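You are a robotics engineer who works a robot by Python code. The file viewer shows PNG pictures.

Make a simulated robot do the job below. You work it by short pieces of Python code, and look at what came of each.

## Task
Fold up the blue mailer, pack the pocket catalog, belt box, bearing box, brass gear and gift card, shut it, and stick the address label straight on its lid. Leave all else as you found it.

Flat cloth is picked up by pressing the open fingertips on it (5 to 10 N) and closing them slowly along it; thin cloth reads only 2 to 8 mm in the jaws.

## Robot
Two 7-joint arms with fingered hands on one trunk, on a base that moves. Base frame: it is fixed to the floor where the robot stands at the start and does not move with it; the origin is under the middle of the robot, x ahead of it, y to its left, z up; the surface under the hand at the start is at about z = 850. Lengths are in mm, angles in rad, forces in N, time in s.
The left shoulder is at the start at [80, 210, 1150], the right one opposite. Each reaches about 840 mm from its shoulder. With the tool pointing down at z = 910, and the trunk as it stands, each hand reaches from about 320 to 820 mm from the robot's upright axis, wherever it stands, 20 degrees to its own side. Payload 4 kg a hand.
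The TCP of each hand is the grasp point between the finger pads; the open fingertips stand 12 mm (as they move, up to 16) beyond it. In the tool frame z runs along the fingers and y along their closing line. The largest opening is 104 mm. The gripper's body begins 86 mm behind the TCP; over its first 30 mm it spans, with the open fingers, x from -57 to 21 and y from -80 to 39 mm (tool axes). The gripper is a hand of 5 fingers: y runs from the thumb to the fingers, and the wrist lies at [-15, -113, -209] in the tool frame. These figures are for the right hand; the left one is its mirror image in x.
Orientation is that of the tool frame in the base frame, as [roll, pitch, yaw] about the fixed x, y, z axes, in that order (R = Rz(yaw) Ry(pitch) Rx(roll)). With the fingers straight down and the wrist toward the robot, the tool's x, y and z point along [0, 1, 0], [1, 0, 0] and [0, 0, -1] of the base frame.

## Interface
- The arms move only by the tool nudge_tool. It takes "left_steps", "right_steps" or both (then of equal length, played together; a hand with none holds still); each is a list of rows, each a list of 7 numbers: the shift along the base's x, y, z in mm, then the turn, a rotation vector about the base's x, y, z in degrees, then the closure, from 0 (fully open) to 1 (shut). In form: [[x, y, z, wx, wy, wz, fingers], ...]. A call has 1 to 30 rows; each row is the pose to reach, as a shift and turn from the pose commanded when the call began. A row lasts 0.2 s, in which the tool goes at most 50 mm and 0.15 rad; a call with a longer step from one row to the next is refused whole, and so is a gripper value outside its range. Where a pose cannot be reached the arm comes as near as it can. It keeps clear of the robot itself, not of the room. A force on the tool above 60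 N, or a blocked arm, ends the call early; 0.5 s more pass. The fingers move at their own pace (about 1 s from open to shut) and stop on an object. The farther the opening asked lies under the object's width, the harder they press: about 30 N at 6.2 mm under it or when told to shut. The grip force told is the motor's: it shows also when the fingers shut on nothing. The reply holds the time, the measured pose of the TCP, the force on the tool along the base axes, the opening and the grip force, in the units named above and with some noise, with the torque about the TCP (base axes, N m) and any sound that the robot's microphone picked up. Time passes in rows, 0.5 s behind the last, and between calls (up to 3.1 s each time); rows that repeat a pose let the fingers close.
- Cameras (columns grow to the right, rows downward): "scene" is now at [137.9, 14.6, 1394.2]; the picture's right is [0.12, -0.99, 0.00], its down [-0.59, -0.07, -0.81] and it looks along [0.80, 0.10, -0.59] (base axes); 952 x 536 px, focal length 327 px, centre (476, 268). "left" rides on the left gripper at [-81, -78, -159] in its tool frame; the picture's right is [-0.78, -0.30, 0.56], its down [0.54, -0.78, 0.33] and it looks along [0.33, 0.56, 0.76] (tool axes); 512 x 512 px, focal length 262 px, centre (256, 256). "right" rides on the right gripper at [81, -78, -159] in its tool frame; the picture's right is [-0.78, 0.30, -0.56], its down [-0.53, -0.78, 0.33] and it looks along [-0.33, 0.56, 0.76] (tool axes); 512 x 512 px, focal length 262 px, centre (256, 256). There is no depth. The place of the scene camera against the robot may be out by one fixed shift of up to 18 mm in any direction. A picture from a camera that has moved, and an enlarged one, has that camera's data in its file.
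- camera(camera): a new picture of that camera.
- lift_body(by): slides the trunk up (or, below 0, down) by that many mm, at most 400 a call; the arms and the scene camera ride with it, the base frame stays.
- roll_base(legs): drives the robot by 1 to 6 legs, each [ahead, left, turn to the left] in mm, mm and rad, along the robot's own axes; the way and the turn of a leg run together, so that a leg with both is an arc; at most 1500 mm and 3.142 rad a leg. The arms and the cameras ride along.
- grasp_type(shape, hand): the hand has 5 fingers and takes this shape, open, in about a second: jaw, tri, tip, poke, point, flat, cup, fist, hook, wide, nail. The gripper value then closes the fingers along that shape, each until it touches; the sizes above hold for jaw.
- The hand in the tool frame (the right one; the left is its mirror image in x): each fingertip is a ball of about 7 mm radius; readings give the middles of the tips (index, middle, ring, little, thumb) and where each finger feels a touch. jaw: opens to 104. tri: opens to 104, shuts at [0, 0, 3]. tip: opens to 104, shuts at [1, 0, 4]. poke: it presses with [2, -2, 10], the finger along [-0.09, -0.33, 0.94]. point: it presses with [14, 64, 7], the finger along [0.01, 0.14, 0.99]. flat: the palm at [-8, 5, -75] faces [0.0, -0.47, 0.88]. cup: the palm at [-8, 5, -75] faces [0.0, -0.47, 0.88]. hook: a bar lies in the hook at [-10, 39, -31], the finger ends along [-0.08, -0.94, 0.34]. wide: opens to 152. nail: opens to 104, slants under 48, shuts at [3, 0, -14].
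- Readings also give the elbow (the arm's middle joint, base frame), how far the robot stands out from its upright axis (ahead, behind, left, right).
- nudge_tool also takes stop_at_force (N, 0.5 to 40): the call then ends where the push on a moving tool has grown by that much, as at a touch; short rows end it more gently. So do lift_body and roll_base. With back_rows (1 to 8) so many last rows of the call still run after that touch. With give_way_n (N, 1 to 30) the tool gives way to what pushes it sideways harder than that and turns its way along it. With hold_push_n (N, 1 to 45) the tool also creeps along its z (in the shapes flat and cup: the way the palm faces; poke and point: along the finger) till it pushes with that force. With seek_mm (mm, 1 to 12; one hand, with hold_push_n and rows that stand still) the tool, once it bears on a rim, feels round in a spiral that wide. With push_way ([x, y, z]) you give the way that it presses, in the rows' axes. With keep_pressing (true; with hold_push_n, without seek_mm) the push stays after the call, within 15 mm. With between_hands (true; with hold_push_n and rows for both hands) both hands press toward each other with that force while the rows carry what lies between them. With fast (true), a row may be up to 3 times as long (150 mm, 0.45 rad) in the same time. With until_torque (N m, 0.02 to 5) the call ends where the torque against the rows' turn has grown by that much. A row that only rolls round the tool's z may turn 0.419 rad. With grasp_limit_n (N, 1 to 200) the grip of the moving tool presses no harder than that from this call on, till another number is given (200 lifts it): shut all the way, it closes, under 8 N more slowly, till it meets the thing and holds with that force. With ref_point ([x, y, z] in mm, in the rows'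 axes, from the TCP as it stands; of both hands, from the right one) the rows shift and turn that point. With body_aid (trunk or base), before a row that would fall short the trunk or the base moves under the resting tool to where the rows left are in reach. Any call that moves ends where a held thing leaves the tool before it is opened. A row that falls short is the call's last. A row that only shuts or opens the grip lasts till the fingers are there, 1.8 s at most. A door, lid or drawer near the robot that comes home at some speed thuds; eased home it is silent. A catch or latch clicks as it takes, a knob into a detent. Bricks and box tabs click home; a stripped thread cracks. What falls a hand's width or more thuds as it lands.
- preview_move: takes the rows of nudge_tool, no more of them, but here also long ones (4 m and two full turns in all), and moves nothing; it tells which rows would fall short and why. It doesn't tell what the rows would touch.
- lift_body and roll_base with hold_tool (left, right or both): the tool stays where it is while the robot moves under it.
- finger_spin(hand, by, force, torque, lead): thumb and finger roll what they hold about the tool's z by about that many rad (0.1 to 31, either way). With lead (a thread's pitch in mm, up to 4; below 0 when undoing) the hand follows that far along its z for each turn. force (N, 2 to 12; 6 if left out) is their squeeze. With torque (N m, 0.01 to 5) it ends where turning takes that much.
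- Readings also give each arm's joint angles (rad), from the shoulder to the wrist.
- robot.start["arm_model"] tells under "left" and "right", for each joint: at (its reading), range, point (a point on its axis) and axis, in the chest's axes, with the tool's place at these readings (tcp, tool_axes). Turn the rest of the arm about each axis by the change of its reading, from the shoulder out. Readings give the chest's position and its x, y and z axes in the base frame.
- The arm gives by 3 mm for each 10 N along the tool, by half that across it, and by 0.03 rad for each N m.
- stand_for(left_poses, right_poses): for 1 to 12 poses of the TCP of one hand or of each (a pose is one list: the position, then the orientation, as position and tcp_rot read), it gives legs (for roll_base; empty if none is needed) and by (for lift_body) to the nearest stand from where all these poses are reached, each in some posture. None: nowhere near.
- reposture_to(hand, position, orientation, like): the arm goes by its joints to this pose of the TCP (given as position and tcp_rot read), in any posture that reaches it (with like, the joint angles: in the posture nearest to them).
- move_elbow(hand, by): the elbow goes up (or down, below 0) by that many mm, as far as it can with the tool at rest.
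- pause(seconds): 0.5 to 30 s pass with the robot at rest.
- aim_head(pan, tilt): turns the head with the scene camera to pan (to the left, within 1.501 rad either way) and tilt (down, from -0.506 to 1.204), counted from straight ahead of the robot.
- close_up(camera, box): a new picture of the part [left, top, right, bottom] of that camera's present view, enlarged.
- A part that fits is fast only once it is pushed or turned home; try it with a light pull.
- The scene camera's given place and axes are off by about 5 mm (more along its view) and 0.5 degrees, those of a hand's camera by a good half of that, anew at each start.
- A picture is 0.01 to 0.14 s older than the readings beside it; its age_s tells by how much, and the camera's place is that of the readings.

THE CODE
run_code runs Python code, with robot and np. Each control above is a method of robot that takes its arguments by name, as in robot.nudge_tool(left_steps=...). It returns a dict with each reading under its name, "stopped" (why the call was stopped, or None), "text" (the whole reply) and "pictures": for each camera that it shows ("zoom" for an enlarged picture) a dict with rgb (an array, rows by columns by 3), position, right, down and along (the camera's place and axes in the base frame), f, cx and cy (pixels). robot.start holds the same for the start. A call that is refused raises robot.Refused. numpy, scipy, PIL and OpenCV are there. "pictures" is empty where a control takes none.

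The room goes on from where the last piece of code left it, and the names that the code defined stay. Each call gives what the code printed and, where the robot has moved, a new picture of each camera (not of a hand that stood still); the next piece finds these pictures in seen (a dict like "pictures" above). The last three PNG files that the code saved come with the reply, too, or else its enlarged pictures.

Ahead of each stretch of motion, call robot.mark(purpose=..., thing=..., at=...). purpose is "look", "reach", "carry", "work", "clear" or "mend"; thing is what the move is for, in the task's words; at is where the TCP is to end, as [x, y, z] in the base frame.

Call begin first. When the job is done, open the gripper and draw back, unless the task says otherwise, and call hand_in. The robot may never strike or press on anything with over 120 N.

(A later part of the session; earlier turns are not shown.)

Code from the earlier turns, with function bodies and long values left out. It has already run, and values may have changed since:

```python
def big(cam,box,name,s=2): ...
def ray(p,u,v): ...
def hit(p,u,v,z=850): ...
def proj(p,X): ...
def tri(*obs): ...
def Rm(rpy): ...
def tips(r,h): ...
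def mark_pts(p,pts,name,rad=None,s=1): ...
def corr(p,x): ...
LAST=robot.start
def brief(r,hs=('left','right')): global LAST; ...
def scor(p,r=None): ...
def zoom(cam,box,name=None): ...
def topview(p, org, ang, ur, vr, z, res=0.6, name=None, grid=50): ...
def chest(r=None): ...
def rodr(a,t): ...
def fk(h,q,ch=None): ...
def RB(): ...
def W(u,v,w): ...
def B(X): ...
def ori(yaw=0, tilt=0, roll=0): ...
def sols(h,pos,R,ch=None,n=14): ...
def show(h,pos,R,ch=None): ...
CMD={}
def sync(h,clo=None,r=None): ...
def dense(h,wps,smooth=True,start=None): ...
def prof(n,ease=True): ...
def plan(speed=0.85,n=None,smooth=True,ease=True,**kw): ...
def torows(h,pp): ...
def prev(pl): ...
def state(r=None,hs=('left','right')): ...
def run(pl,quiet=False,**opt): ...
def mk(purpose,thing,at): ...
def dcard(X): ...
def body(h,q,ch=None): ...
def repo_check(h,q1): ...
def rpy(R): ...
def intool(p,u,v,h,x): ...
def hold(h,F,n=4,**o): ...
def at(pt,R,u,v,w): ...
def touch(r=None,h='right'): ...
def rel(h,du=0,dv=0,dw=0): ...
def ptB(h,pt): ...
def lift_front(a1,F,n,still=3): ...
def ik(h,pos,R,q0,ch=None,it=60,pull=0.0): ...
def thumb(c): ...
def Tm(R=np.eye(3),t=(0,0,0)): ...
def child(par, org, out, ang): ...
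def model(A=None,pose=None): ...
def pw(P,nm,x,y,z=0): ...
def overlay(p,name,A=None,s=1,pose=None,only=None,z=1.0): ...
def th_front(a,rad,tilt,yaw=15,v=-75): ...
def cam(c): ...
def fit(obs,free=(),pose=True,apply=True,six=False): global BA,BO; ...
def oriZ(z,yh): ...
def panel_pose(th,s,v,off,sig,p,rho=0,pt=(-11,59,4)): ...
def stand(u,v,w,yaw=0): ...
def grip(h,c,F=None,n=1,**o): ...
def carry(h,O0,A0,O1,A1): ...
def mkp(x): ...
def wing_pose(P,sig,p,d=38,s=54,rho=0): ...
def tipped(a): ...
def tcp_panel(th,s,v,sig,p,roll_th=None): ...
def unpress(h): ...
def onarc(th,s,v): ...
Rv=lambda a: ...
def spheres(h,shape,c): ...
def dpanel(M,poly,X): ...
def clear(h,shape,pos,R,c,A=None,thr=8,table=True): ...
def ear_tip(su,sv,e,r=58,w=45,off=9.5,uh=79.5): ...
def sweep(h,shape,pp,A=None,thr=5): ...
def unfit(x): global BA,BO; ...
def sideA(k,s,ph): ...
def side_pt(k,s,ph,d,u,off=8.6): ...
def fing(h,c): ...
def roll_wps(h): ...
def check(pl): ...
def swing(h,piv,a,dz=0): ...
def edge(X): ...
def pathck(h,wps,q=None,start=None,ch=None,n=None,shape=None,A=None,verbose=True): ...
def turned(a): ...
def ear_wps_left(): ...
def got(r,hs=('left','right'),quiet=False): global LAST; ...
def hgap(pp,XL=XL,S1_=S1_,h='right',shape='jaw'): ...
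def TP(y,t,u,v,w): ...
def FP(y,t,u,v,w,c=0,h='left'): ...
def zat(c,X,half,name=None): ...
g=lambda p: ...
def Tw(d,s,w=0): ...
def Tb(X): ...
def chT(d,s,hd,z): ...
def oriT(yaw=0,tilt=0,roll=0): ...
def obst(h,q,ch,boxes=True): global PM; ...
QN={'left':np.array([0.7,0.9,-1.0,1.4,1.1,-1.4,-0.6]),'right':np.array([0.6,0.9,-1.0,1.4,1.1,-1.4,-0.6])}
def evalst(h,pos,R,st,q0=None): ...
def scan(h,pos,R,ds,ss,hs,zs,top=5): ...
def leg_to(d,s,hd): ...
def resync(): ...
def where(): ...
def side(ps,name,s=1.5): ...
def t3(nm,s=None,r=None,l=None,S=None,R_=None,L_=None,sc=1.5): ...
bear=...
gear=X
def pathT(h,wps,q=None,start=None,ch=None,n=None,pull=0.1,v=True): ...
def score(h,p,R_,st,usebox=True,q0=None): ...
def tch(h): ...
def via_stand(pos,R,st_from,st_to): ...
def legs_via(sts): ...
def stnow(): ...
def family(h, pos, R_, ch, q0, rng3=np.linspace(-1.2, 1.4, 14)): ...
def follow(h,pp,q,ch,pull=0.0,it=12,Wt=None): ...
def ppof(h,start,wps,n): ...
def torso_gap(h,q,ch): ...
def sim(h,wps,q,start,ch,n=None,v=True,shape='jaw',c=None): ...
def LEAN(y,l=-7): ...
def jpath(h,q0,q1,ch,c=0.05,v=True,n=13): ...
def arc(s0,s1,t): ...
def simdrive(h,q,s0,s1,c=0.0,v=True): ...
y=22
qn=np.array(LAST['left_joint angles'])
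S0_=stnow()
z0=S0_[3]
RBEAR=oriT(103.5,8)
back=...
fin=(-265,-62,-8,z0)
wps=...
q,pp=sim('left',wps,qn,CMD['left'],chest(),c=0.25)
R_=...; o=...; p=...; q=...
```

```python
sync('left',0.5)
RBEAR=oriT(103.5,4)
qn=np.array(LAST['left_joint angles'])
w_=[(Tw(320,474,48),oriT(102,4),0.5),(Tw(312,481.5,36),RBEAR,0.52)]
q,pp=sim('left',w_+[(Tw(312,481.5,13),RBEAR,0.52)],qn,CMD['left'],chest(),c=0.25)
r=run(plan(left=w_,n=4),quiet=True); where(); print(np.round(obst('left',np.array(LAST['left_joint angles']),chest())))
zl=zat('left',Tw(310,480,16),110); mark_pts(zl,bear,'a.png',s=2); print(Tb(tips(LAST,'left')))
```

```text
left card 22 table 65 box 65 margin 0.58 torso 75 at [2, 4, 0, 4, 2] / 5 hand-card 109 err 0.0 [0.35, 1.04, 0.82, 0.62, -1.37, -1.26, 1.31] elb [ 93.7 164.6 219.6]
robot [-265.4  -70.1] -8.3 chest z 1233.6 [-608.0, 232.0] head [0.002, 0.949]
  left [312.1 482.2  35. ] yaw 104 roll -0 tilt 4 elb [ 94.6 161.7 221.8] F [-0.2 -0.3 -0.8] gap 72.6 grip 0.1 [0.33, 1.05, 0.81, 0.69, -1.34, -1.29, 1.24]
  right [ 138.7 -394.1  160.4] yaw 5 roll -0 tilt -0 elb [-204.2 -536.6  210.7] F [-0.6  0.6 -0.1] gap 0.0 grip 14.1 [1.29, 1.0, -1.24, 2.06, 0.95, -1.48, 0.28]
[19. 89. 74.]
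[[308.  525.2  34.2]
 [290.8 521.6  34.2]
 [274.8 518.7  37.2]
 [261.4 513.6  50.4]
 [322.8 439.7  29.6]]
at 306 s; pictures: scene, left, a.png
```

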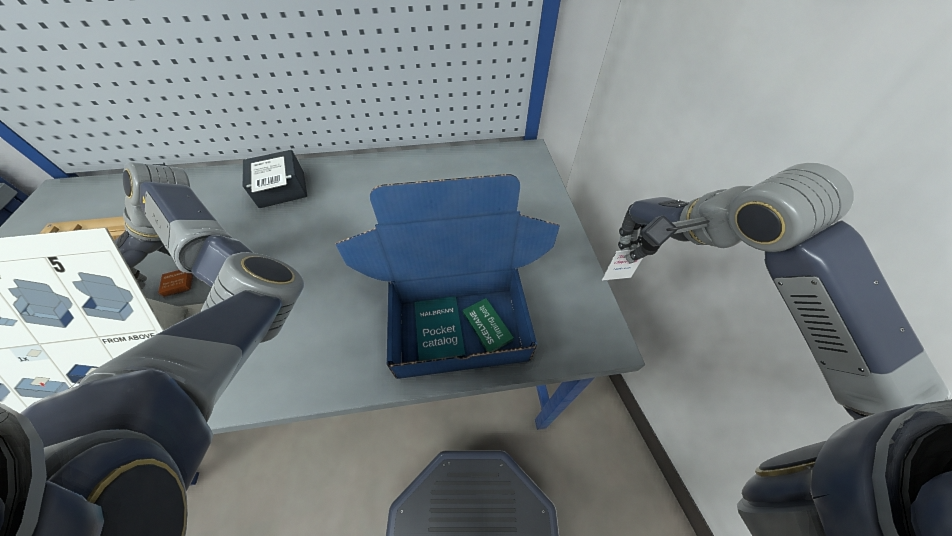

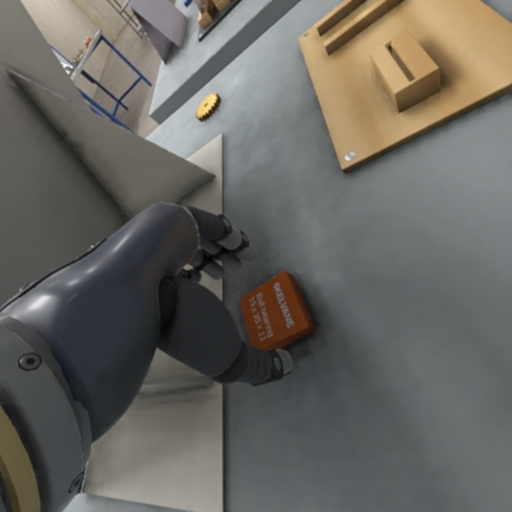

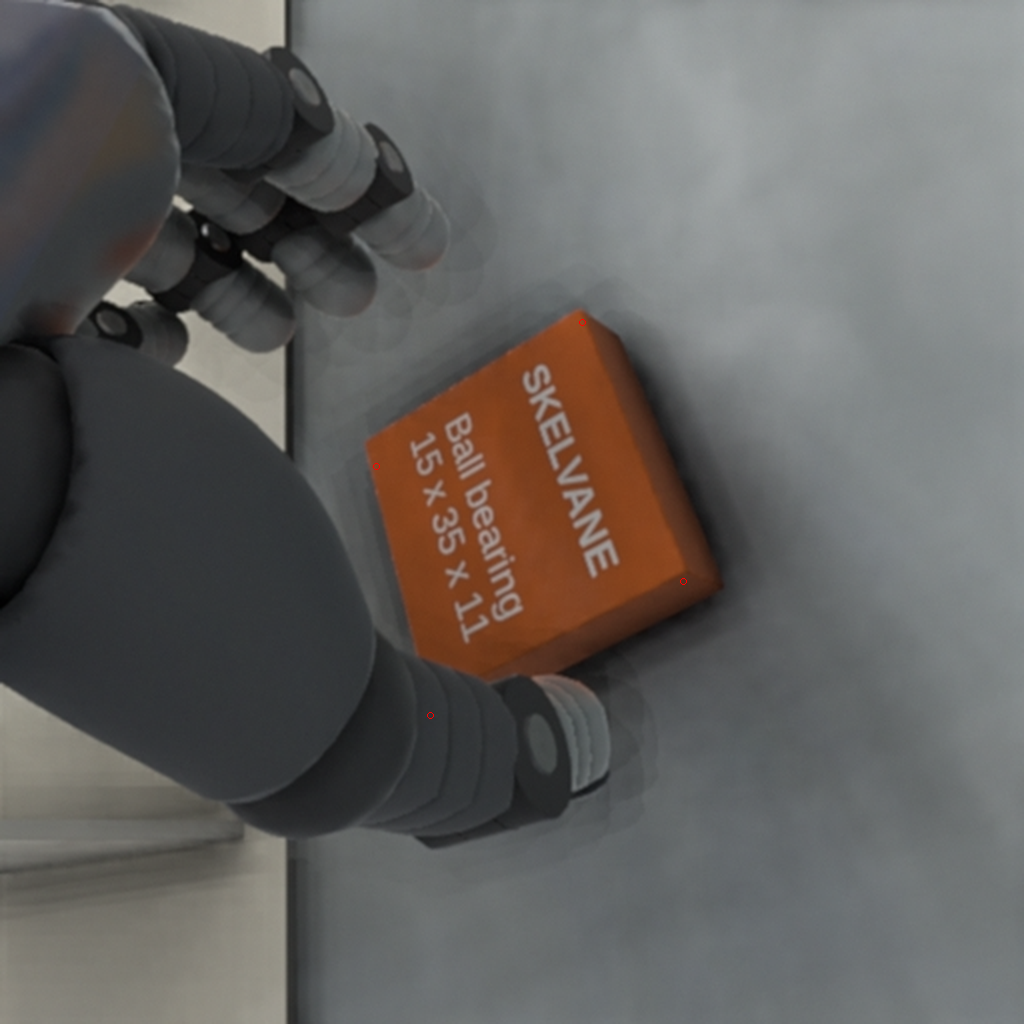

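```python
sync('left',0.52)
tg=Tw(312,482.5,13.5)
r=run(plan(left=[(tg,RBEAR,0.55)],n=3),quiet=True); print(Tb(tips(LAST,'left'))[:,2],LAST['left_wrist_force'])
mk('work','bearing box',tg)
r=grip('left',0.9,12,quiet=True); where(); print(tch('left'))
if LAST['left_finger_gap']>40:
    mk('carry','bearing box',W(0,-56,31))
    r=run(plan(left=[(Tw(320,474,35),oriT(102,4),0.9),(Tw(350,446,52),oriT(96,1),0.9)],n=4),quiet=True); where(); print(tch('left'),np.round(obst('left',np.array(LAST['left_joint angles']),chest())))
    qn=np.array(LAST['left_joint angles']); fin=(-440,-168,-14,z0)
    p,R_,o=simdrive('left',qn,stnow(),fin,c=0.5); simdrive('right',np.array(LAST['right_joint angles']),stnow(),fin)
```

```text
[13.3 13.3 17.6 30.6  8. ] [-0.9, -0.7, 1.5]
  .. {'left_mean force': [-0.02, 0.01, 0.87], 'right_mean force': [0.03, 0.11, -0.35]}
robot [-265.4  -70.1] -8.3 chest z 1233.5 [-608.0, 232.0] head [0.002, 0.949]
  left [312.8 483.1  14.3] yaw 103 roll -0 tilt 4 elb [ 91.8 163.2 216.5] F [0.  0.9 0.3] gap 43.1 grip 12.1 [0.35, 1.03, 0.8, 0.64, -1.35, -1.26, 1.3]
  right [ 138.6 -394.3  160.4] yaw 5 roll -0 tilt -0 elb [-204.2 -536.6  210.7] F [-0.   0.4  0.1] gap 0.0 grip 14.3 [1.29, 1.0, -1.24, 2.06, 0.95, -1.48, 0.28]
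[[313.1, 508.0, 12.9], [297.1, 502.8, 11.9], [280.7, 498.7, 14.6], None, [320.1, 457.4, 9.3]]
robot [-265.4  -70.1] -8.3 chest z 1233.5 [-608.0, 232.0] head [0.002, 0.949]
  left [350.3 444.4  54.9] yaw 96 roll 0 tilt 1 elb [102.7 147.6 237.5] F [ 0.   0.3 -0.8] gap 42.4 grip 11.7 [0.28, 1.1, 0.79, 0.68, -1.29, -1.31, 1.15]
  right [ 138.8 -394.3  160.3] yaw 5 roll -0 tilt -0 elb [-204.2 -536.6  210.7] F [-1.  -0.4 -1. ] gap 0.0 grip 14.4 [1.29, 1.0, -1.24, 2.06, 0.95, -1.48, 0.28]
[[353.6, 468.6, 51.5], [337.9, 465.6, 51.3], [321.5, 464.8, 53.6], None, [354.1, 417.8, 51.5]] [ 43. 110.  62.]
left drive: card 47 table 111 box 38 hand-card 48 hand-box 96 end [224.1 280.7  58.5]
right drive: card 658 table 215 box 115 hand-card 680 hand-box 96 end [ -69.2 -533.5  161.9]
at 309 s; pictures: scene, left
```

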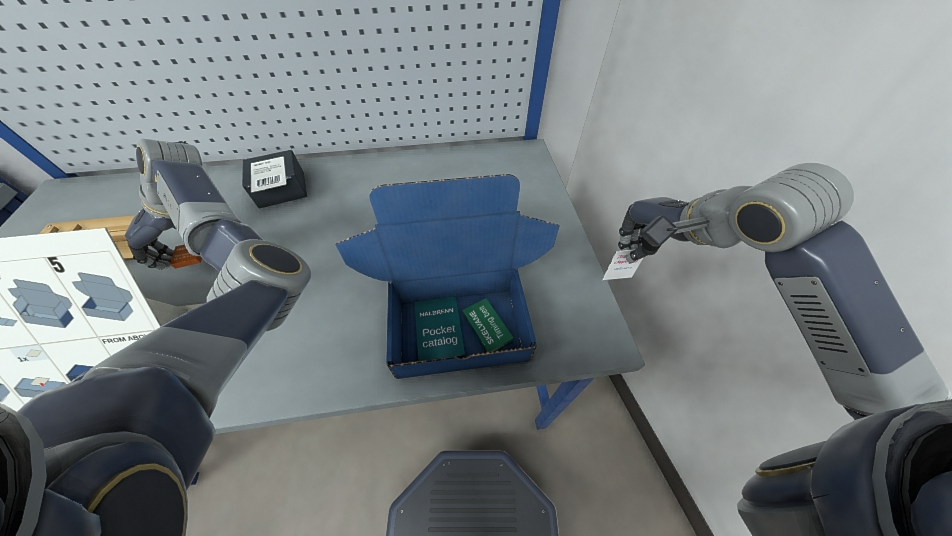

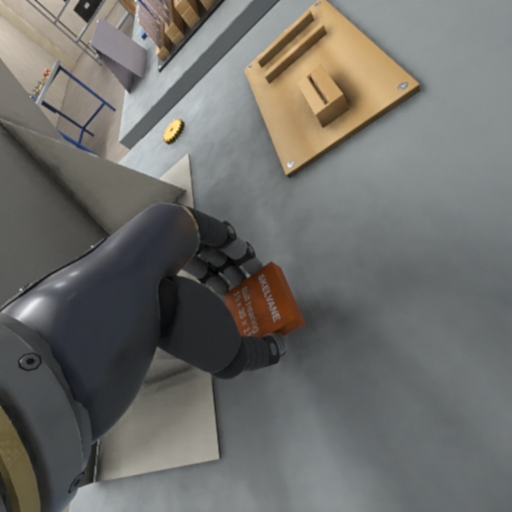

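```python
sC=zat('scene',W(0,0,20),50,'z1.png')
r=got(robot.roll_base(legs=legs_via([fin[:3]])),quiet=True); resync(); where()
qn=np.array(LAST['left_joint angles']); v=-56
RP=ori(22,4)
w_=[(Tw(186,212,92),oriT(66,1),0.9),(Tw(120,100,118),oriT(43,2),0.9),(W(-8,v+30,112),ori(24,4),0.9),(W(-2,v,92),RP,0.9),(W(0,v,58),RP,0.9)]
q,pp=sim('left',w_,qn,CMD['left'],chest(),c=0.5); sweep('left','jaw',[(a,b,0.5) for a,b,c in pp],thr=6)
o=[obst('left',q_,chest()) for q_ in follow('left',pp,qn,chest())]
if np.min(o)>20 and not r['stopped']:
    r=run(plan(left=w_,speed=0.8),quiet=True); state(hs=('left',))
```

```text
robot [-436.  -166.4] -13.9 chest z 1233.3 [-608.0, 232.0] head [0.002, 0.949]
  left [224.6 281.6  54.4] yaw 90 roll 0 tilt 1 elb [-49.2  11.1 236.6] F [-0.1 -0.5 -0.5] gap 43.5 grip 12.0 [0.28, 1.1, 0.79, 0.68, -1.29, -1.31, 1.15]
  right [ -66.8 -532.1  161.1] yaw -1 roll -0 tilt -0 elb [-423.  -640.2  213.2] F [-0.2 -0.7  0.4] gap 0.0 grip 13.6 [1.29, 1.0, -1.24, 2.06, 0.95, -1.48, 0.28]
left card 57 table 110 box 24 margin 0.45 torso -28 at [0, 16, 4, 11, 16] / 17 hand-card 48 err 0.0 [-0.88, 0.55, 0.74, 1.6, -0.82, -1.41, 0.62] elb [-261.7 -119.8  120. ]
L [  2.5 -54.   59.4] yaw 22 roll 0 tilt 4 F [ 0.2  0.5 -0.8] gap 43.5 grip 11.8 elb [-374.7  -15.2  117.9] q [-0.85, 0.54, 0.7, 1.6, -0.81, -1.43, 0.62]
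at 315 s; pictures: scene, right, left, z1.png
```

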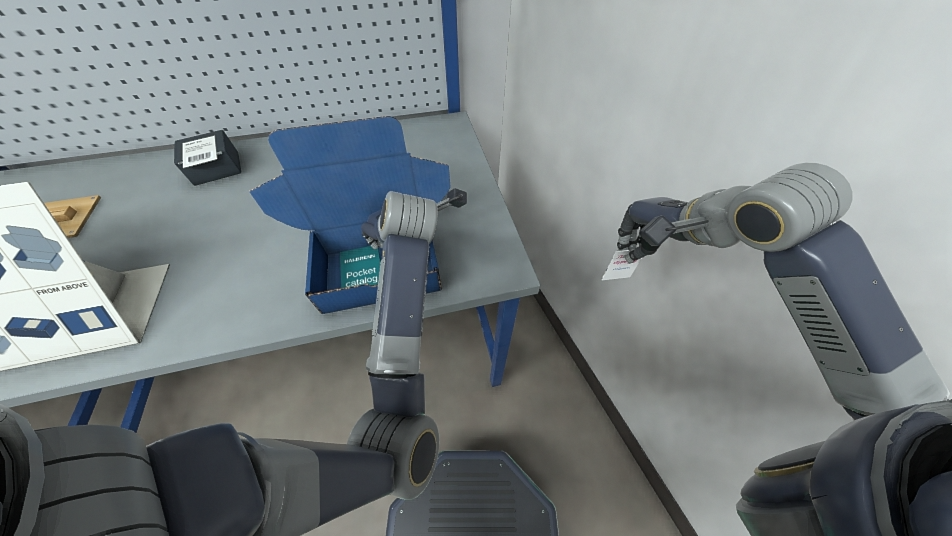

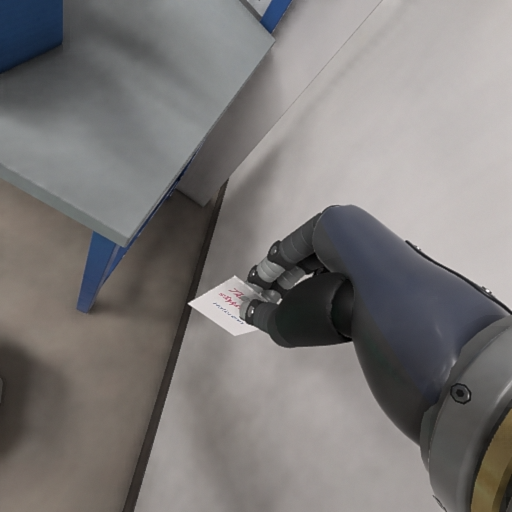

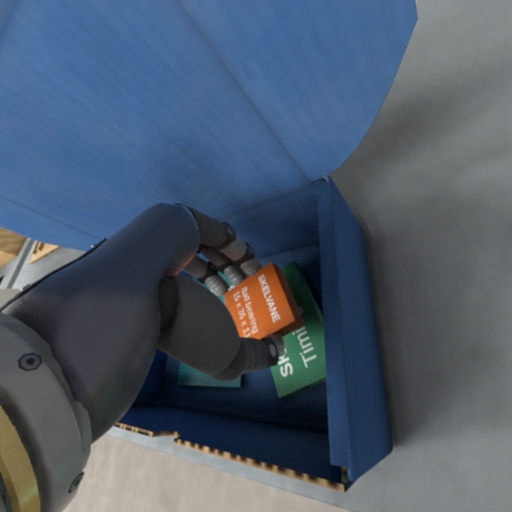

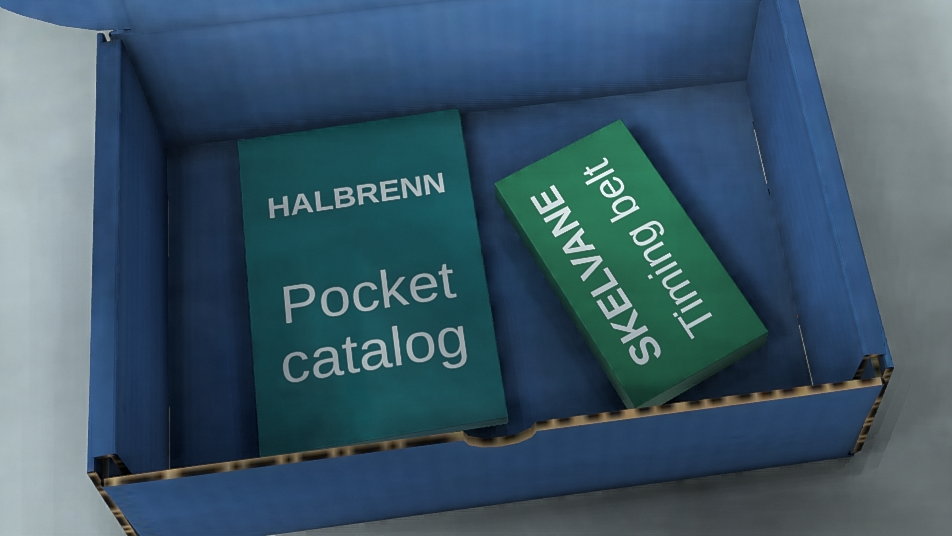

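```python
cb=B(np.mean([hit(sC,u,v,867) for u,v in ((495,184),(620,119),(768,331),(635,408))],0)); print(cb,[B(hit(sC,u,v,859)).tolist() for u,v in ((238,139),(458,109),(508,420))])
sync('left',0.9)
r=run(plan(left=[(W(cb[0]+3,cb[1]-1,31),RP,0.9)],n=3),quiet=True); state(hs=('left',))
mk('clear','bearing box',W(0,-50,110))
r=grip('left',0.58,200,quiet=True); state(hs=('left',))
# gear trip, by computation
qn=np.array(LAST['left_joint angles']); qr=np.array(LAST['right_joint angles'])
for y in (0,-20,-40,-60):
    print('yaw',y); scan('left',Tw(224,867,11),oriT(y),(-200,-280),(350,450,550),(-10,10),(1234,),2)
```

```text
[ -0.4 -53.6  17. ] [[71.54016854209861, 83.6046836862702, 8.999999999999998], [73.3583260718513, -0.2379384521094526, 8.999999999999998], [-51.943712622975575, -3.931336567437573, 8.999999999999998]]
L [  0.6 -56.6  31. ] yaw 22 roll -0 tilt 4 F [ 1.   0.8 -0.5] gap 43.5 grip 12.2 elb [-388.2   -0.2  111.4] q [-0.87, 0.47, 0.71, 1.57, -0.77, -1.37, 0.69]
  .. {'left_mean force': [-0.17, -0.07, -0.28], 'right_mean force': [-0.09, 0.02, 0.2]}
L [  0.7 -56.2  31.3] yaw 22 roll -0 tilt 4 F [-0.2  0.3 -0.7] gap 63.1 grip 0.1 elb [-388.2   -0.2  111.4] q [-0.87, 0.47, 0.71, 1.58, -0.77, -1.37, 0.69]
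yaw 0
   -17 (-280, 350, 10, 1234) -17 628 0.88 [0.94, 0.79, -0.74, 1.08, 0.81, -1.13, -0.52] [-157.1, 757.6, 162.9]
   -17 (-200, 550, -10, 1234) -17 652 0.56 [0.96, -0.04, -0.15, 2.0, 0.36, -1.43, -0.59] [-105.3, 721.9, 85.4]
yaw -20
   20 (-200, 350, -10, 1234) 20 518 0.37 [1.42, 0.59, -0.27, 1.26, 0.78, -1.64, -1.22] [-39.1, 685.3, 124.2]
   20 (-200, 450, -10, 1234) 20 596 0.33 [1.24, 0.31, -0.16, 1.63, 0.66, -1.68, -1.09] [-48.7, 707.8, 93.3]
yaw -40
   57 (-280, 350, 10, 1234) 57 628 0.54 [0.81, 1.05, -0.72, 0.57, 1.24, -1.37, -1.4] [-105.0, 787.1, 222.3]
   57 (-200, 450, 10, 1234) 57 659 0.56 [1.15, 0.69, -0.95, 1.35, 1.12, -1.45, -1.07] [-126.6, 850.5, 145.9]
yaw -60
   64 (-200, 350, -10, 1234) 78 518 0.27 [1.51, 0.94, -0.81, 0.84, 1.25, -1.74, -1.76] [-42.5, 772.2, 196.3]
   64 (-200, 350, 10, 1234) 93 579 0.41 [0.99, 1.02, -0.89, 0.71, 1.37, -1.6, -1.69] [-69.6, 805.6, 218.5]
at 318 s; pictures: scene, left
```

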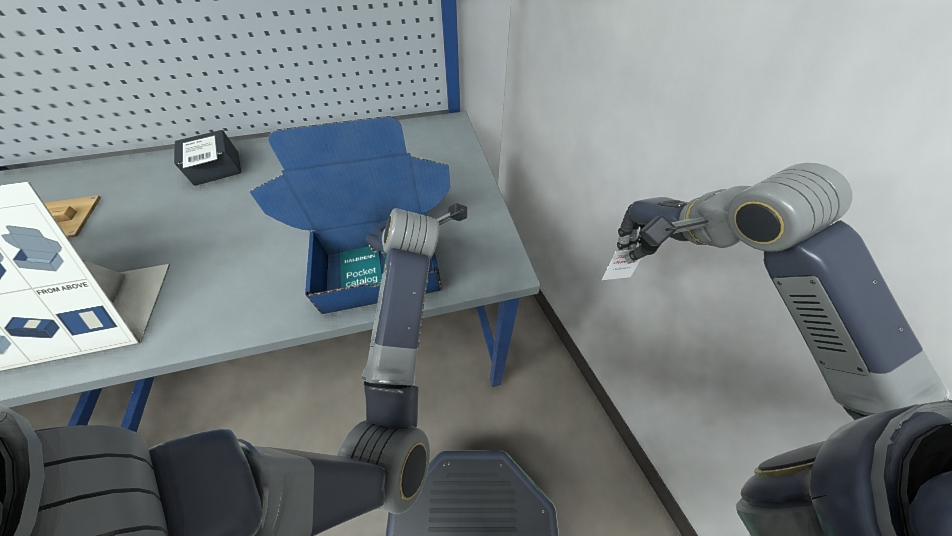

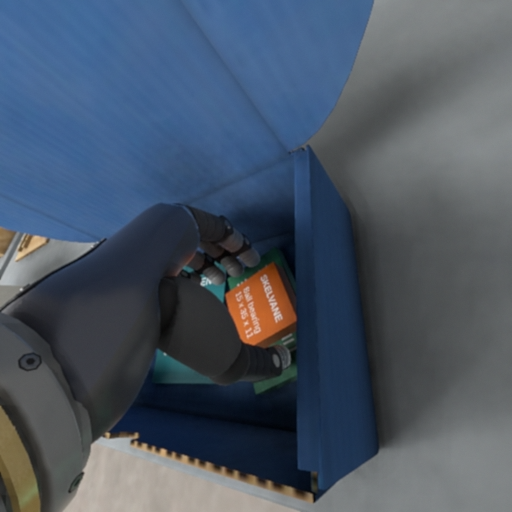

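```python
sync('left',0.58); sync('right',1.0)
S0_=stnow(); GS=(-285,430,5,z0)
wl=[(W(-2,-56,100),ori(22,4),0.58),(W(-30,-45,128),ori(15,2),0.58)]
pR,RR=via_stand(Tw(95,150,215),oriT(10),GS,S0_); print(Tb(pR))
q1,pp=sim('left',wl,qn,CMD['left'],chest(),c=0.4); qr1,_=sim('right',[(pR,RR,1.0)],qr,CMD['right'],chest())
pT,RT_=via_stand(Tw(55,860,120),oriT(-45),GS,S0_); print(Tb(pT))
for o in family('left',pT,RT_,chest(),QN['left'].copy(),np.linspace(-1.2,-0.4,3)):
    print(np.round(o[0],2).tolist(),round(o[1],2)); jpath('left',q1,o[0],chest(),c=0.4)
    p,R_,oo=simdrive('left',o[0],S0_,GS,c=0.4)
    sim('left',[(Tw(205,868,60),oriT(-45),0.4),(Tw(224,867,11),oriT(-45),0.4)],o[0],(p,R_,0.4),chT(*GS))
simdrive('right',qr1,S0_,GS,c=1.0)
```

```text
[-167.3 -554.5  214.8]
left card 451 table 99 box 43 margin 0.38 torso -27 at [4, 0, 0, 4, 0] / 5 hand-card 430 err 0.0 [-0.84, 0.6, 0.67, 1.83, -0.75, -1.63, 0.34] elb [-248.  -130.1  127.8]
right card 839 table 234 box 353 margin 0.27 torso 124 at [0, 0, 0, 4, 0] / 5 hand-card 861 err 0.0 [1.57, 1.05, -1.04, 2.3, 1.19, -1.69, 0.34] elb [-490.4 -636.9  225.1]
[ 25.1 130.1 119.8]
[1.65, 0.99, -1.2, 1.65, 1.55, -1.59, -0.98] 0.22
  joint path: card 182 table 132 box 6 hand-card 200 hand-box -11 low 106 torso -23 tilt -18 [[90.0, -145.0, 128.0], [167.0, -132.0, 206.0], [190.0, -65.0, 235.0], [146.0, 37.0, 189.0], [25.0, 130.0, 120.0]]
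left drive: card 44 table 173 box 135 hand-card -9 hand-box 72 end [ 59.9 863.5 120.3]
left card 67 table 64 box 675 margin 0.28 torso 116 at [7, 7, 7, 0, 7] / 8 hand-card 41 err 0.0 [1.07, 1.02, -1.18, 0.95, 1.5, -1.26, -1.2] elb [-136.7  882.4  219.6]
[1.45, 0.75, -0.8, 1.65, 1.27, -1.87, -1.03] 0.14
  joint path: card 182 table 133 box 14 hand-card 200 hand-box -11 low 106 torso -23 tilt -7 [[90.0, -145.0, 128.0], [143.0, -107.0, 160.0], [155.0, -32.0, 170.0], [116.0, 58.0, 150.0], [25.0, 130.0, 120.0]]
left drive: card 44 table 173 box 135 hand-card -9 hand-box 72 end [ 59.9 863.5 120.3]
left card 67 table 64 box 675 margin 0.17 torso 103 at [7, 7, 7, 0, 7] / 8 hand-card 41 err 0.0 [0.97, 0.89, -0.83, 0.95, 1.21, -1.4, -1.23] elb [-123.1  847.8  184.5]
right drive: card 204 table 226 box 99 hand-card 181 hand-box 74 end [100.7 153.6 216.1]
at 318 s; pictures: none, as the robot has not moved
```

```python
GS=(-300,440,5,z0)
for st_,ys in ((Tw(45,-110,135),10),(Tw(30,-60,135),0)):
  wl=[(W(-2,-56,100),ori(22,4),0.58),(W(-25,-45,130),ori(17,2),0.58),(st_,oriT(ys),0.58)]
  q1,pp=sim('left',wl,qn,CMD['left'],chest(),c=0.4)
  for tp in (Tw(-5,880,135),):
    pT,RT_=via_stand(tp,oriT(-40),GS,S0_); print(Tb(pT))
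    for o in family('left',pT,RT_,chest(),QN['left'].copy(),np.linspace(-1.1,-0.7,3)):
        print(np.round(o[0],2).tolist(),round(o[1],2)); jpath('left',q1,o[0],chest(),c=0.4)
        p,R_,oo=simdrive('left',o[0],S0_,GS,c=0.4)
        sim('left',[(Tw(205,868,60),oriT(-42),0.4),(Tw(224,867,11),oriT(-42),0.4)],o[0],(p,R_,0.4),chT(*GS))
```

```text
left card 424 table 97 box 43 margin 0.25 torso -28 at [6, 0, 0, 6, 6] / 7 hand-card 403 err 0.0 [-0.86, 0.51, 0.72, 2.05, -0.64, -1.75, 0.18] elb [-262.6 -109.   114. ]
[-14.3 154.2 134.8]
[1.78, 0.91, -1.1, 1.76, 1.51, -1.72, -0.95] 0.09
code161:6: RuntimeWarning: invalid value encountered in arccos
  o.append(obst(h,q,ch)+((dcard(X)-10).min(),hb,X[:,2].min()-860,torso_gap(h,q,ch),-np.degrees(np.arccos(-R_[2,2]))));T_.append(Tb(p).round().tolist())
  joint path: card 205 table 133 box 45 hand-card 207 hand-box -4 low 121 torso -28 tilt nan [[45.0, -110.0, 135.0], [119.0, -98.0, 200.0], [145.0, -30.0, 229.0], [104.0, 70.0, 194.0], [-14.0, 154.0, 135.0]]
left drive: card 97 table 188 box 174 hand-card 43 hand-box 107 end [ -0.2 883.4 135.2]
left card 61 table 64 box 692 margin 0.16 torso 112 at [8, 8, 8, 0, 8] / 9 hand-card 55 err 0.0 [1.02, 0.98, -1.1, 0.95, 1.41, -1.24, -1.13] elb [-142.   882.1  210.5]
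[1.67, 0.78, -0.9, 1.76, 1.38, -1.87, -0.97] 0.14
  joint path: card 205 table 137 box 50 hand-card 207 hand-box 7 low 121 torso -28 tilt nan [[45.0, -110.0, 135.0], [106.0, -87.0, 178.0], [126.0, -15.0, 196.0], [87.0, 78.0, 174.0], [-14.0, 154.0, 135.0]]
left drive: card 97 table 188 box 174 hand-card 43 hand-box 107 end [ -0.2 883.4 135.2]
left card 61 table 64 box 692 margin 0.18 torso 106 at [8, 8, 8, 0, 8] / 9 hand-card 55 err 0.0 [0.97, 0.92, -0.94, 0.95, 1.28, -1.31, -1.14] elb [-136.3  865.5  193.5]
[1.54, 0.69, -0.7, 1.76, 1.26, -1.99, -1.0] 0.02
  joint path: card 205 table 140 box 59 hand-card 207 hand-box 19 low 121 torso -28 tilt nan [[45.0, -110.0, 135.0], [95.0, -79.0, 161.0], [110.0, -7.0, 172.0], [73.0, 82.0, 159.0], [-14.0, 154.0, 135.0]]
left drive: card 97 table 188 box 174 hand-card 43 hand-box 107 end [ -0.2 883.4 135.2]
left card 61 table 64 box 692 margin 0.06 torso 98 at [8, 8, 8, 0, 0] / 9 hand-card 55 err 0.0 [0.92, 0.87, -0.78, 0.95, 1.16, -1.37, -1.17] elb [-129.2  849.   180.4]
left card 379 table 98 box 43 margin 0.21 torso -28 at [7, 0, 0, 7, 0] / 8 hand-card 362 err 0.0 [-0.74, 0.43, 0.83, 2.19, -0.37, -1.79, -0.12] elb [-260.7  -85.9  104.9]
[-14.3 154.2 134.8]
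[1.78, 0.91, -1.1, 1.76, 1.51, -1.72, -0.95] 0.09
  joint path: card 205 table 137 box 69 hand-card 207 hand-box 17 low 121 torso -20 tilt nan [[30.0, -60.0, 135.0], [100.0, -65.0, 203.0], [126.0, -16.0, 236.0], [93.0, 69.0, 201.0], [-14.0, 154.0, 135.0]]
left drive: card 97 table 188 box 174 hand-card 43 hand-box 107 end [ -0.2 883.4 135.2]
left card 61 table 64 box 692 margin 0.16 torso 112 at [8, 8, 8, 0, 8] / 9 hand-card 55 err 0.0 [1.02, 0.98, -1.1, 0.95, 1.41, -1.24, -1.13] elb [-142.   882.1  210.5]
[1.67, 0.78, -0.9, 1.76, 1.38, -1.87, -0.97] 0.14
  joint path: card 205 table 142 box 73 hand-card 207 hand-box 28 low 121 torso -20 tilt nan [[30.0, -60.0, 135.0], [88.0, -54.0, 181.0], [109.0, -2.0, 203.0], [78.0, 78.0, 181.0], [-14.0, 154.0, 135.0]]
left drive: card 97 table 188 box 174 hand-card 43 hand-box 107 end [ -0.2 883.4 135.2]
left card 61 table 64 box 692 margin 0.18 torso 106 at [8, 8, 8, 0, 8] / 9 hand-card 55 err 0.0 [0.97, 0.92, -0.94, 0.95, 1.28, -1.31, -1.14] elb [-136.3  865.5  193.5]
[1.54, 0.69, -0.7, 1.76, 1.26, -1.99, -1.0] 0.02
  joint path: card 205 table 145 box 81 hand-card 207 hand-box 39 low 121 torso -20 tilt nan [[30.0, -60.0, 135.0], [76.0, -47.0, 165.0], [93.0, 7.0, 179.0], [64.0, 83.0, 165.0], [-14.0, 154.0, 135.0]]
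left drive: card 97 table 188 box 174 hand-card 43 hand-box 107 end [ -0.2 883.4 135.2]
left card 61 table 64 box 692 margin 0.06 torso 98 at [8, 8, 8, 0, 0] / 9 hand-card 55 err 0.0 [0.92, 0.87, -0.78, 0.95, 1.16, -1.37, -1.17] elb [-129.2  849.   180.4]
at 318 s; pictures: none, as the robot has not moved
```

```python
GS=(-425,545,0,z0); A_=(-575,-20,-8,z0)
wl=[(W(-2,-56,100),ori(22,4),0.58),(W(-15,-48,135),ori(18,2),0.58)]
q1,pp=sim('left',wl,qn,CMD['left'],chest(),c=0.4)
pR,RR=via_stand(Tw(10,260,215),oriT(12),GS,S0_); qr1,_=sim('right',[(pR,RR,1.0)],qr,CMD['right'],chest())
simdrive('left',q1,S0_,A_,c=0.4); simdrive('right',qr1,S0_,A_,c=1.0); simdrive('right',qr1,A_,GS,c=1.0)
pT,RT_=via_stand(Tw(10,875,150),oriT(-42),GS,A_); print(Tb(pT))
for o in family('left',pT,RT_,chT(*A_),QN['left'].copy(),np.linspace(-1.1,-0.7,3)):
    print(np.round(o[0],2).tolist(),round(o[1],2)); jpath('left',q1,o[0],chT(*A_),c=0.4)
    p,R_,oo=simdrive('left',o[0],A_,GS,c=0.4)
    sim('left',[(Tw(205,868,60),oriT(-42),0.4),(Tw(224,867,11),oriT(-42),0.4)],o[0],(p,R_,0.4),chT(*GS))
```

```text
left card 453 table 96 box 42 margin 0.38 torso -28 at [4, 0, 0, 4, 0] / 5 hand-card 431 err 0.0 [-0.81, 0.67, 0.66, 1.76, -0.8, -1.62, 0.37] elb [-235.7 -142.1  138.4]
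right card 838 table 235 box 347 margin 0.42 torso 125 at [0, 0, 0, 3, 0] / 4 hand-card 860 err 0.0 [1.27, 1.13, -1.07, 2.06, 1.12, -1.58, 0.31] elb [-415.8 -660.5  245.7]
left drive: card 311 table 188 box 66 hand-card 264 hand-box 30 end [-33.   56.6 136.1]
right drive: card 753 table 281 box 317 hand-card 751 hand-box 269 end [-177.6 -360.4  216.2]
right drive: card 180 table 269 box 205 hand-card 139 hand-box 141 end [ 15.9 263.2 216.2]
[-98.3 246.2 150. ]
[1.41, 0.96, -1.1, 1.77, 1.37, -1.54, -0.58] 0.46
  joint path: card 219 table 194 box 139 hand-card 179 hand-box 69 low 122 torso -22 tilt -19 [[-33.0, 57.0, 136.0], [37.0, 75.0, 222.0], [50.0, 122.0, 261.0], [7.0, 185.0, 223.0], [-98.0, 246.0, 150.0]]
left drive: card 132 table 203 box 280 hand-card 77 hand-box 223 end [ 10. 875. 150.]
left card 61 table 64 box 752 margin 0.49 torso 104 at [8, 8, 8, 0, 8] / 9 hand-card 51 err 0.0 [0.68, 1.08, -1.02, 0.65, 1.4, -1.09, -1.02] elb [-149.6  929.8  234.8]
[1.3, 0.83, -0.9, 1.77, 1.24, -1.7, -0.62] 0.31
  joint path: card 213 table 194 box 139 hand-card 173 hand-box 69 low 122 torso -22 tilt -12 [[-33.0, 57.0, 136.0], [24.0, 85.0, 196.0], [33.0, 136.0, 222.0], [-8.0, 196.0, 198.0], [-98.0, 246.0, 150.0]]
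left drive: card 132 table 203 box 280 hand-card 77 hand-box 223 end [ 10. 875. 150.]
left card 61 table 64 box 752 margin 0.34 torso 99 at [8, 8, 8, 0, 8] / 9 hand-card 51 err 0.0 [0.64, 1.04, -0.85, 0.65, 1.26, -1.14, -1.04] elb [-148.6  916.7  221.8]
[1.17, 0.73, -0.7, 1.77, 1.12, -1.82, -0.67] 0.19
  joint path: card 210 table 194 box 139 hand-card 169 hand-box 69 low 122 torso -22 tilt -6 [[-33.0, 57.0, 136.0], [12.0, 91.0, 176.0], [16.0, 144.0, 194.0], [-21.0, 201.0, 180.0], [-98.0, 246.0, 150.0]]
left drive: card 132 table 203 box 280 hand-card 77 hand-box 223 end [ 10. 875. 150.]
left card 61 table 64 box 752 margin 0.23 torso 94 at [8, 8, 8, 0, 8] / 9 hand-card 51 err 0.0 [0.6, 1.01, -0.69, 0.65, 1.12, -1.18, -1.06] elb [-146.4  903.   211.5]
at 318 s; pictures: none, as the robot has not moved
```

```python
A_=(-555,-20,-8,z0)
mk('reach','brass gear',Tw(224,867,11))
r=run(plan(left=wl,right=[(pR,RR,1.0)],speed=0.8),quiet=True)
sC=zat('scene',W(0,0,20),50,'z1.png')
r=got(robot.roll_base(legs=legs_via([A_[:3]])),quiet=True); resync(); where()
q1=np.array(LAST['left_joint angles'])
pT,RT_=via_stand(Tw(10,875,150),oriT(-42),GS,stnow())
qT=family('left',pT,RT_,chest(),QN['left'].copy(),np.array([-0.95]))[0][0]; o=jpath('left',q1,qT,chest(),c=0.4)
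if min(o[:6])>25 and not r['stopped']:
    r=got(robot.reposture_to(hand='left',position=[float(x) for x in pT],orientation=rpy(RT_),like=[float(x) for x in qT]),quiet=True); sync('left'); where()
    p,R_,o=simdrive('left',np.array(LAST['left_joint angles']),stnow(),GS,c=0.4)
    if min(o)>40:
        r=got(robot.roll_base(legs=legs_via([GS[:3]])),quiet=True); resync(); where()
        zl=zat('left',gear,60); mark_pts(zl,[gear],'a.png',rad=26.6)
```

```text
robot [-558.5  -20.1] -8.1 chest z 1234.1 [-609.0, 231.0] head [0.002, 0.949]
  left [-18.   56.5 131.7] yaw 24 roll 0 tilt 2 elb [-357.4   27.5  139.2] F [ 0.3 -0.1  0. ] gap 63.1 grip 0.0 [-0.82, 0.66, 0.67, 1.76, -0.81, -1.62, 0.37]
  right [-164.9 -361.9  216. ] yaw 4 roll -0 tilt -0 elb [-486.5 -507.2  244.2] F [ 0.5 -0.5 -0.3] gap 0.0 grip 13.5 [1.28, 1.12, -1.06, 2.06, 1.12, -1.6, 0.3]
  joint path: card 203 table 189 box 131 hand-card 166 hand-box 62 low 120 torso -23 tilt -14 [[-20.0, 57.0, 134.0], [42.0, 81.0, 200.0], [53.0, 131.0, 231.0], [13.0, 192.0, 205.0], [-81.0, 245.0, 151.0]]
robot [-558.6  -20.2] -8.1 chest z 1234.0 [-609.0, 231.0] head [0.002, 0.949]
  left [-81.6 246.  149.7] yaw -50 roll 0 tilt -0 elb [-376.3  378.6  175.7] F [ 0.3 -0.3  0. ] gap 63.1 grip 0.0 [1.3, 0.83, -0.9, 1.78, 1.24, -1.7, -0.61]
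  right [-164.1 -361.1  215.6] yaw 4 roll -0 tilt -0 elb [-486.5 -507.2  244.2] F [-0.1  0.1 -0.7] gap 0.0 grip 13.9 [1.28, 1.12, -1.06, 2.06, 1.12, -1.6, 0.3]
left drive: card 130 table 205 box 273 hand-card 75 hand-box 214 end [ 10.4 873.3 152.4]
robot [-427.7  527.7] -0.3 chest z 1234.1 [-609.0, 231.0] head [0.002, 0.949]
  left [  9.7 854.4 151.7] yaw -42 roll 0 tilt -0 elb [-297.9  948.4  174.5] F [-0.2  0.1 -0.2] gap 63.1 grip 0.0 [1.29, 0.83, -0.9, 1.78, 1.24, -1.7, -0.61]
  right [ 10.  243.  216.3] yaw 12 roll -0 tilt -0 elb [-287.4   58.   245.3] F [ 0.2 -0.4 -1. ] gap 0.0 grip 14.1 [1.28, 1.12, -1.06, 2.06, 1.12, -1.6, 0.3]
at 329 s; pictures: scene, right, left, z1.png, a.png
```

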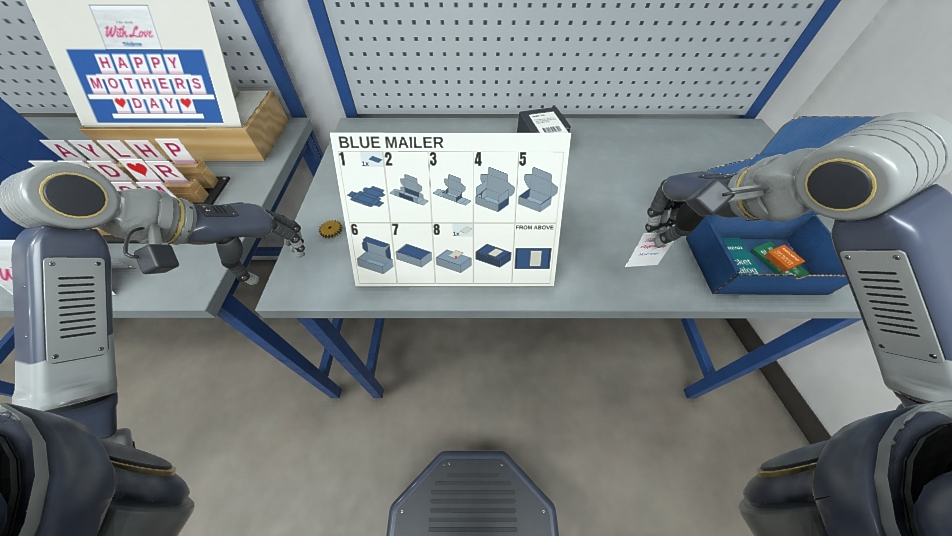

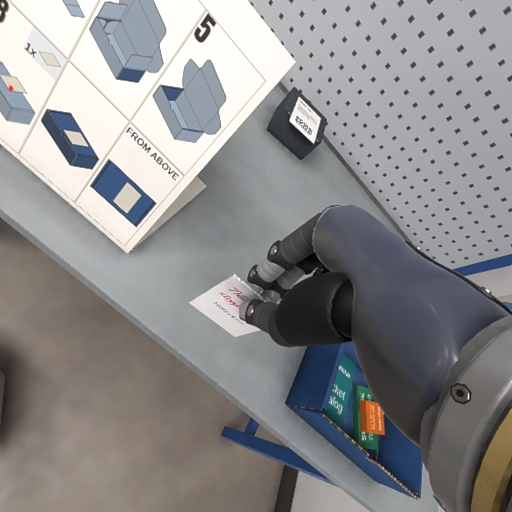

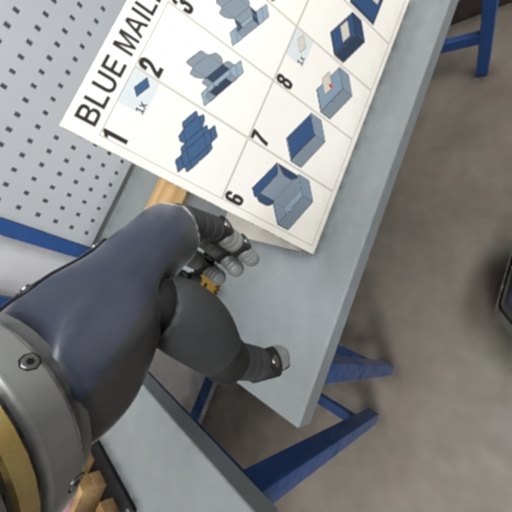

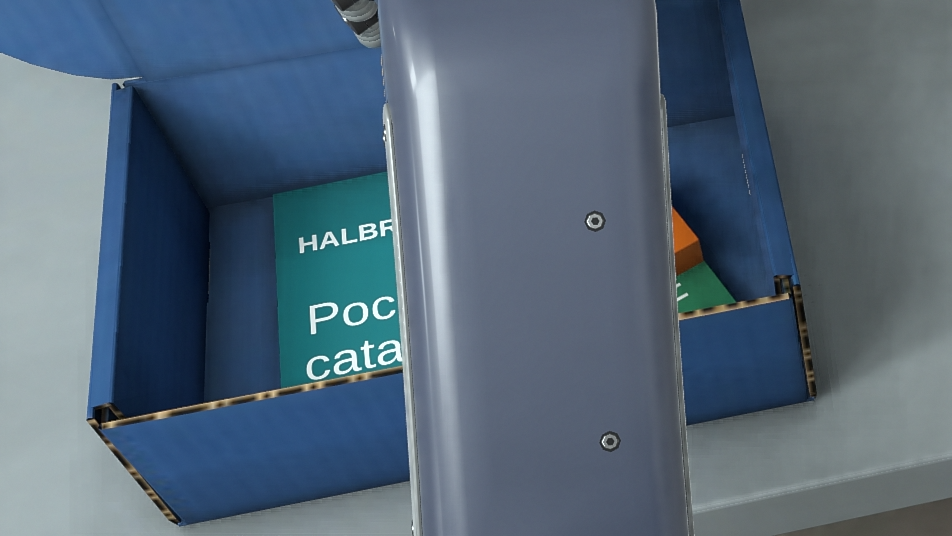

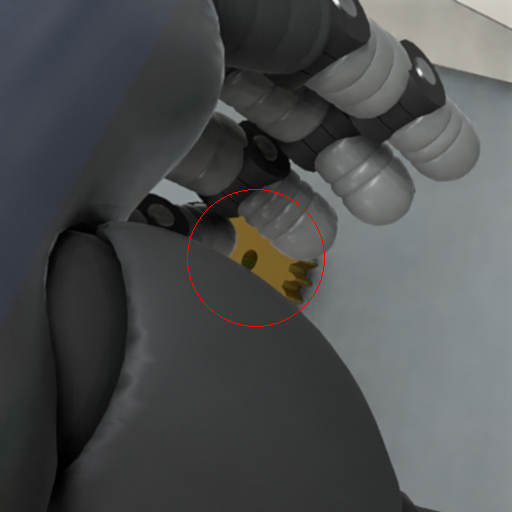

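```python
zi=zoom('scene',[470,222,570,280],'c.png'); ZI=zi
RG=oriT(-42)
off=RG@np.array([2.0,0,0])
gG=Tw(224.5,867,0)
w_=[(Tw(150,872,95),RG,0.5),(gG-off+[0,0,38],RG,0.5)]
q,pp=sim('left',w_+[(gG-off+[0,0,11],RG,0.5)],np.array(LAST['left_joint angles']),CMD['left'],chest(),c=0.3)
r=run(plan(left=w_,speed=0.8),quiet=True); where()
zl=zat('left',gear,70); mark_pts(zl,[gear],'a.png',rad=26.6,s=2)
```

```text
left card 60 table 64 box 751 margin 0.34 torso 100 at [8, 8, 8, 0, 8] / 9 hand-card 48 err 0.0 [0.64, 1.07, -0.84, 0.58, 1.28, -1.14, -1.1] elb [-147.2  901.3  228.9]
robot [-427.5  527.8] -0.2 chest z 1233.9 [-609.0, 231.0] head [0.002, 0.949]
  left [222.9 867.2  35.8] yaw -42 roll -0 tilt -0 elb [-149.   908.4  229.3] F [ 0.1 -0.2 -0.2] gap 74.3 grip 0.1 [0.66, 1.08, -0.82, 0.66, 1.25, -1.2, -1.03]
  right [ 10.3 246.1 217.1] yaw 12 roll -0 tilt -0 elb [-290.4   59.6  246.6] F [-0.4 -0.6 -0.5] gap 0.0 grip 14.1 [1.29, 1.12, -1.06, 2.07, 1.12, -1.6, 0.3]
at 331 s; pictures: scene, left, c.png, a.png
```

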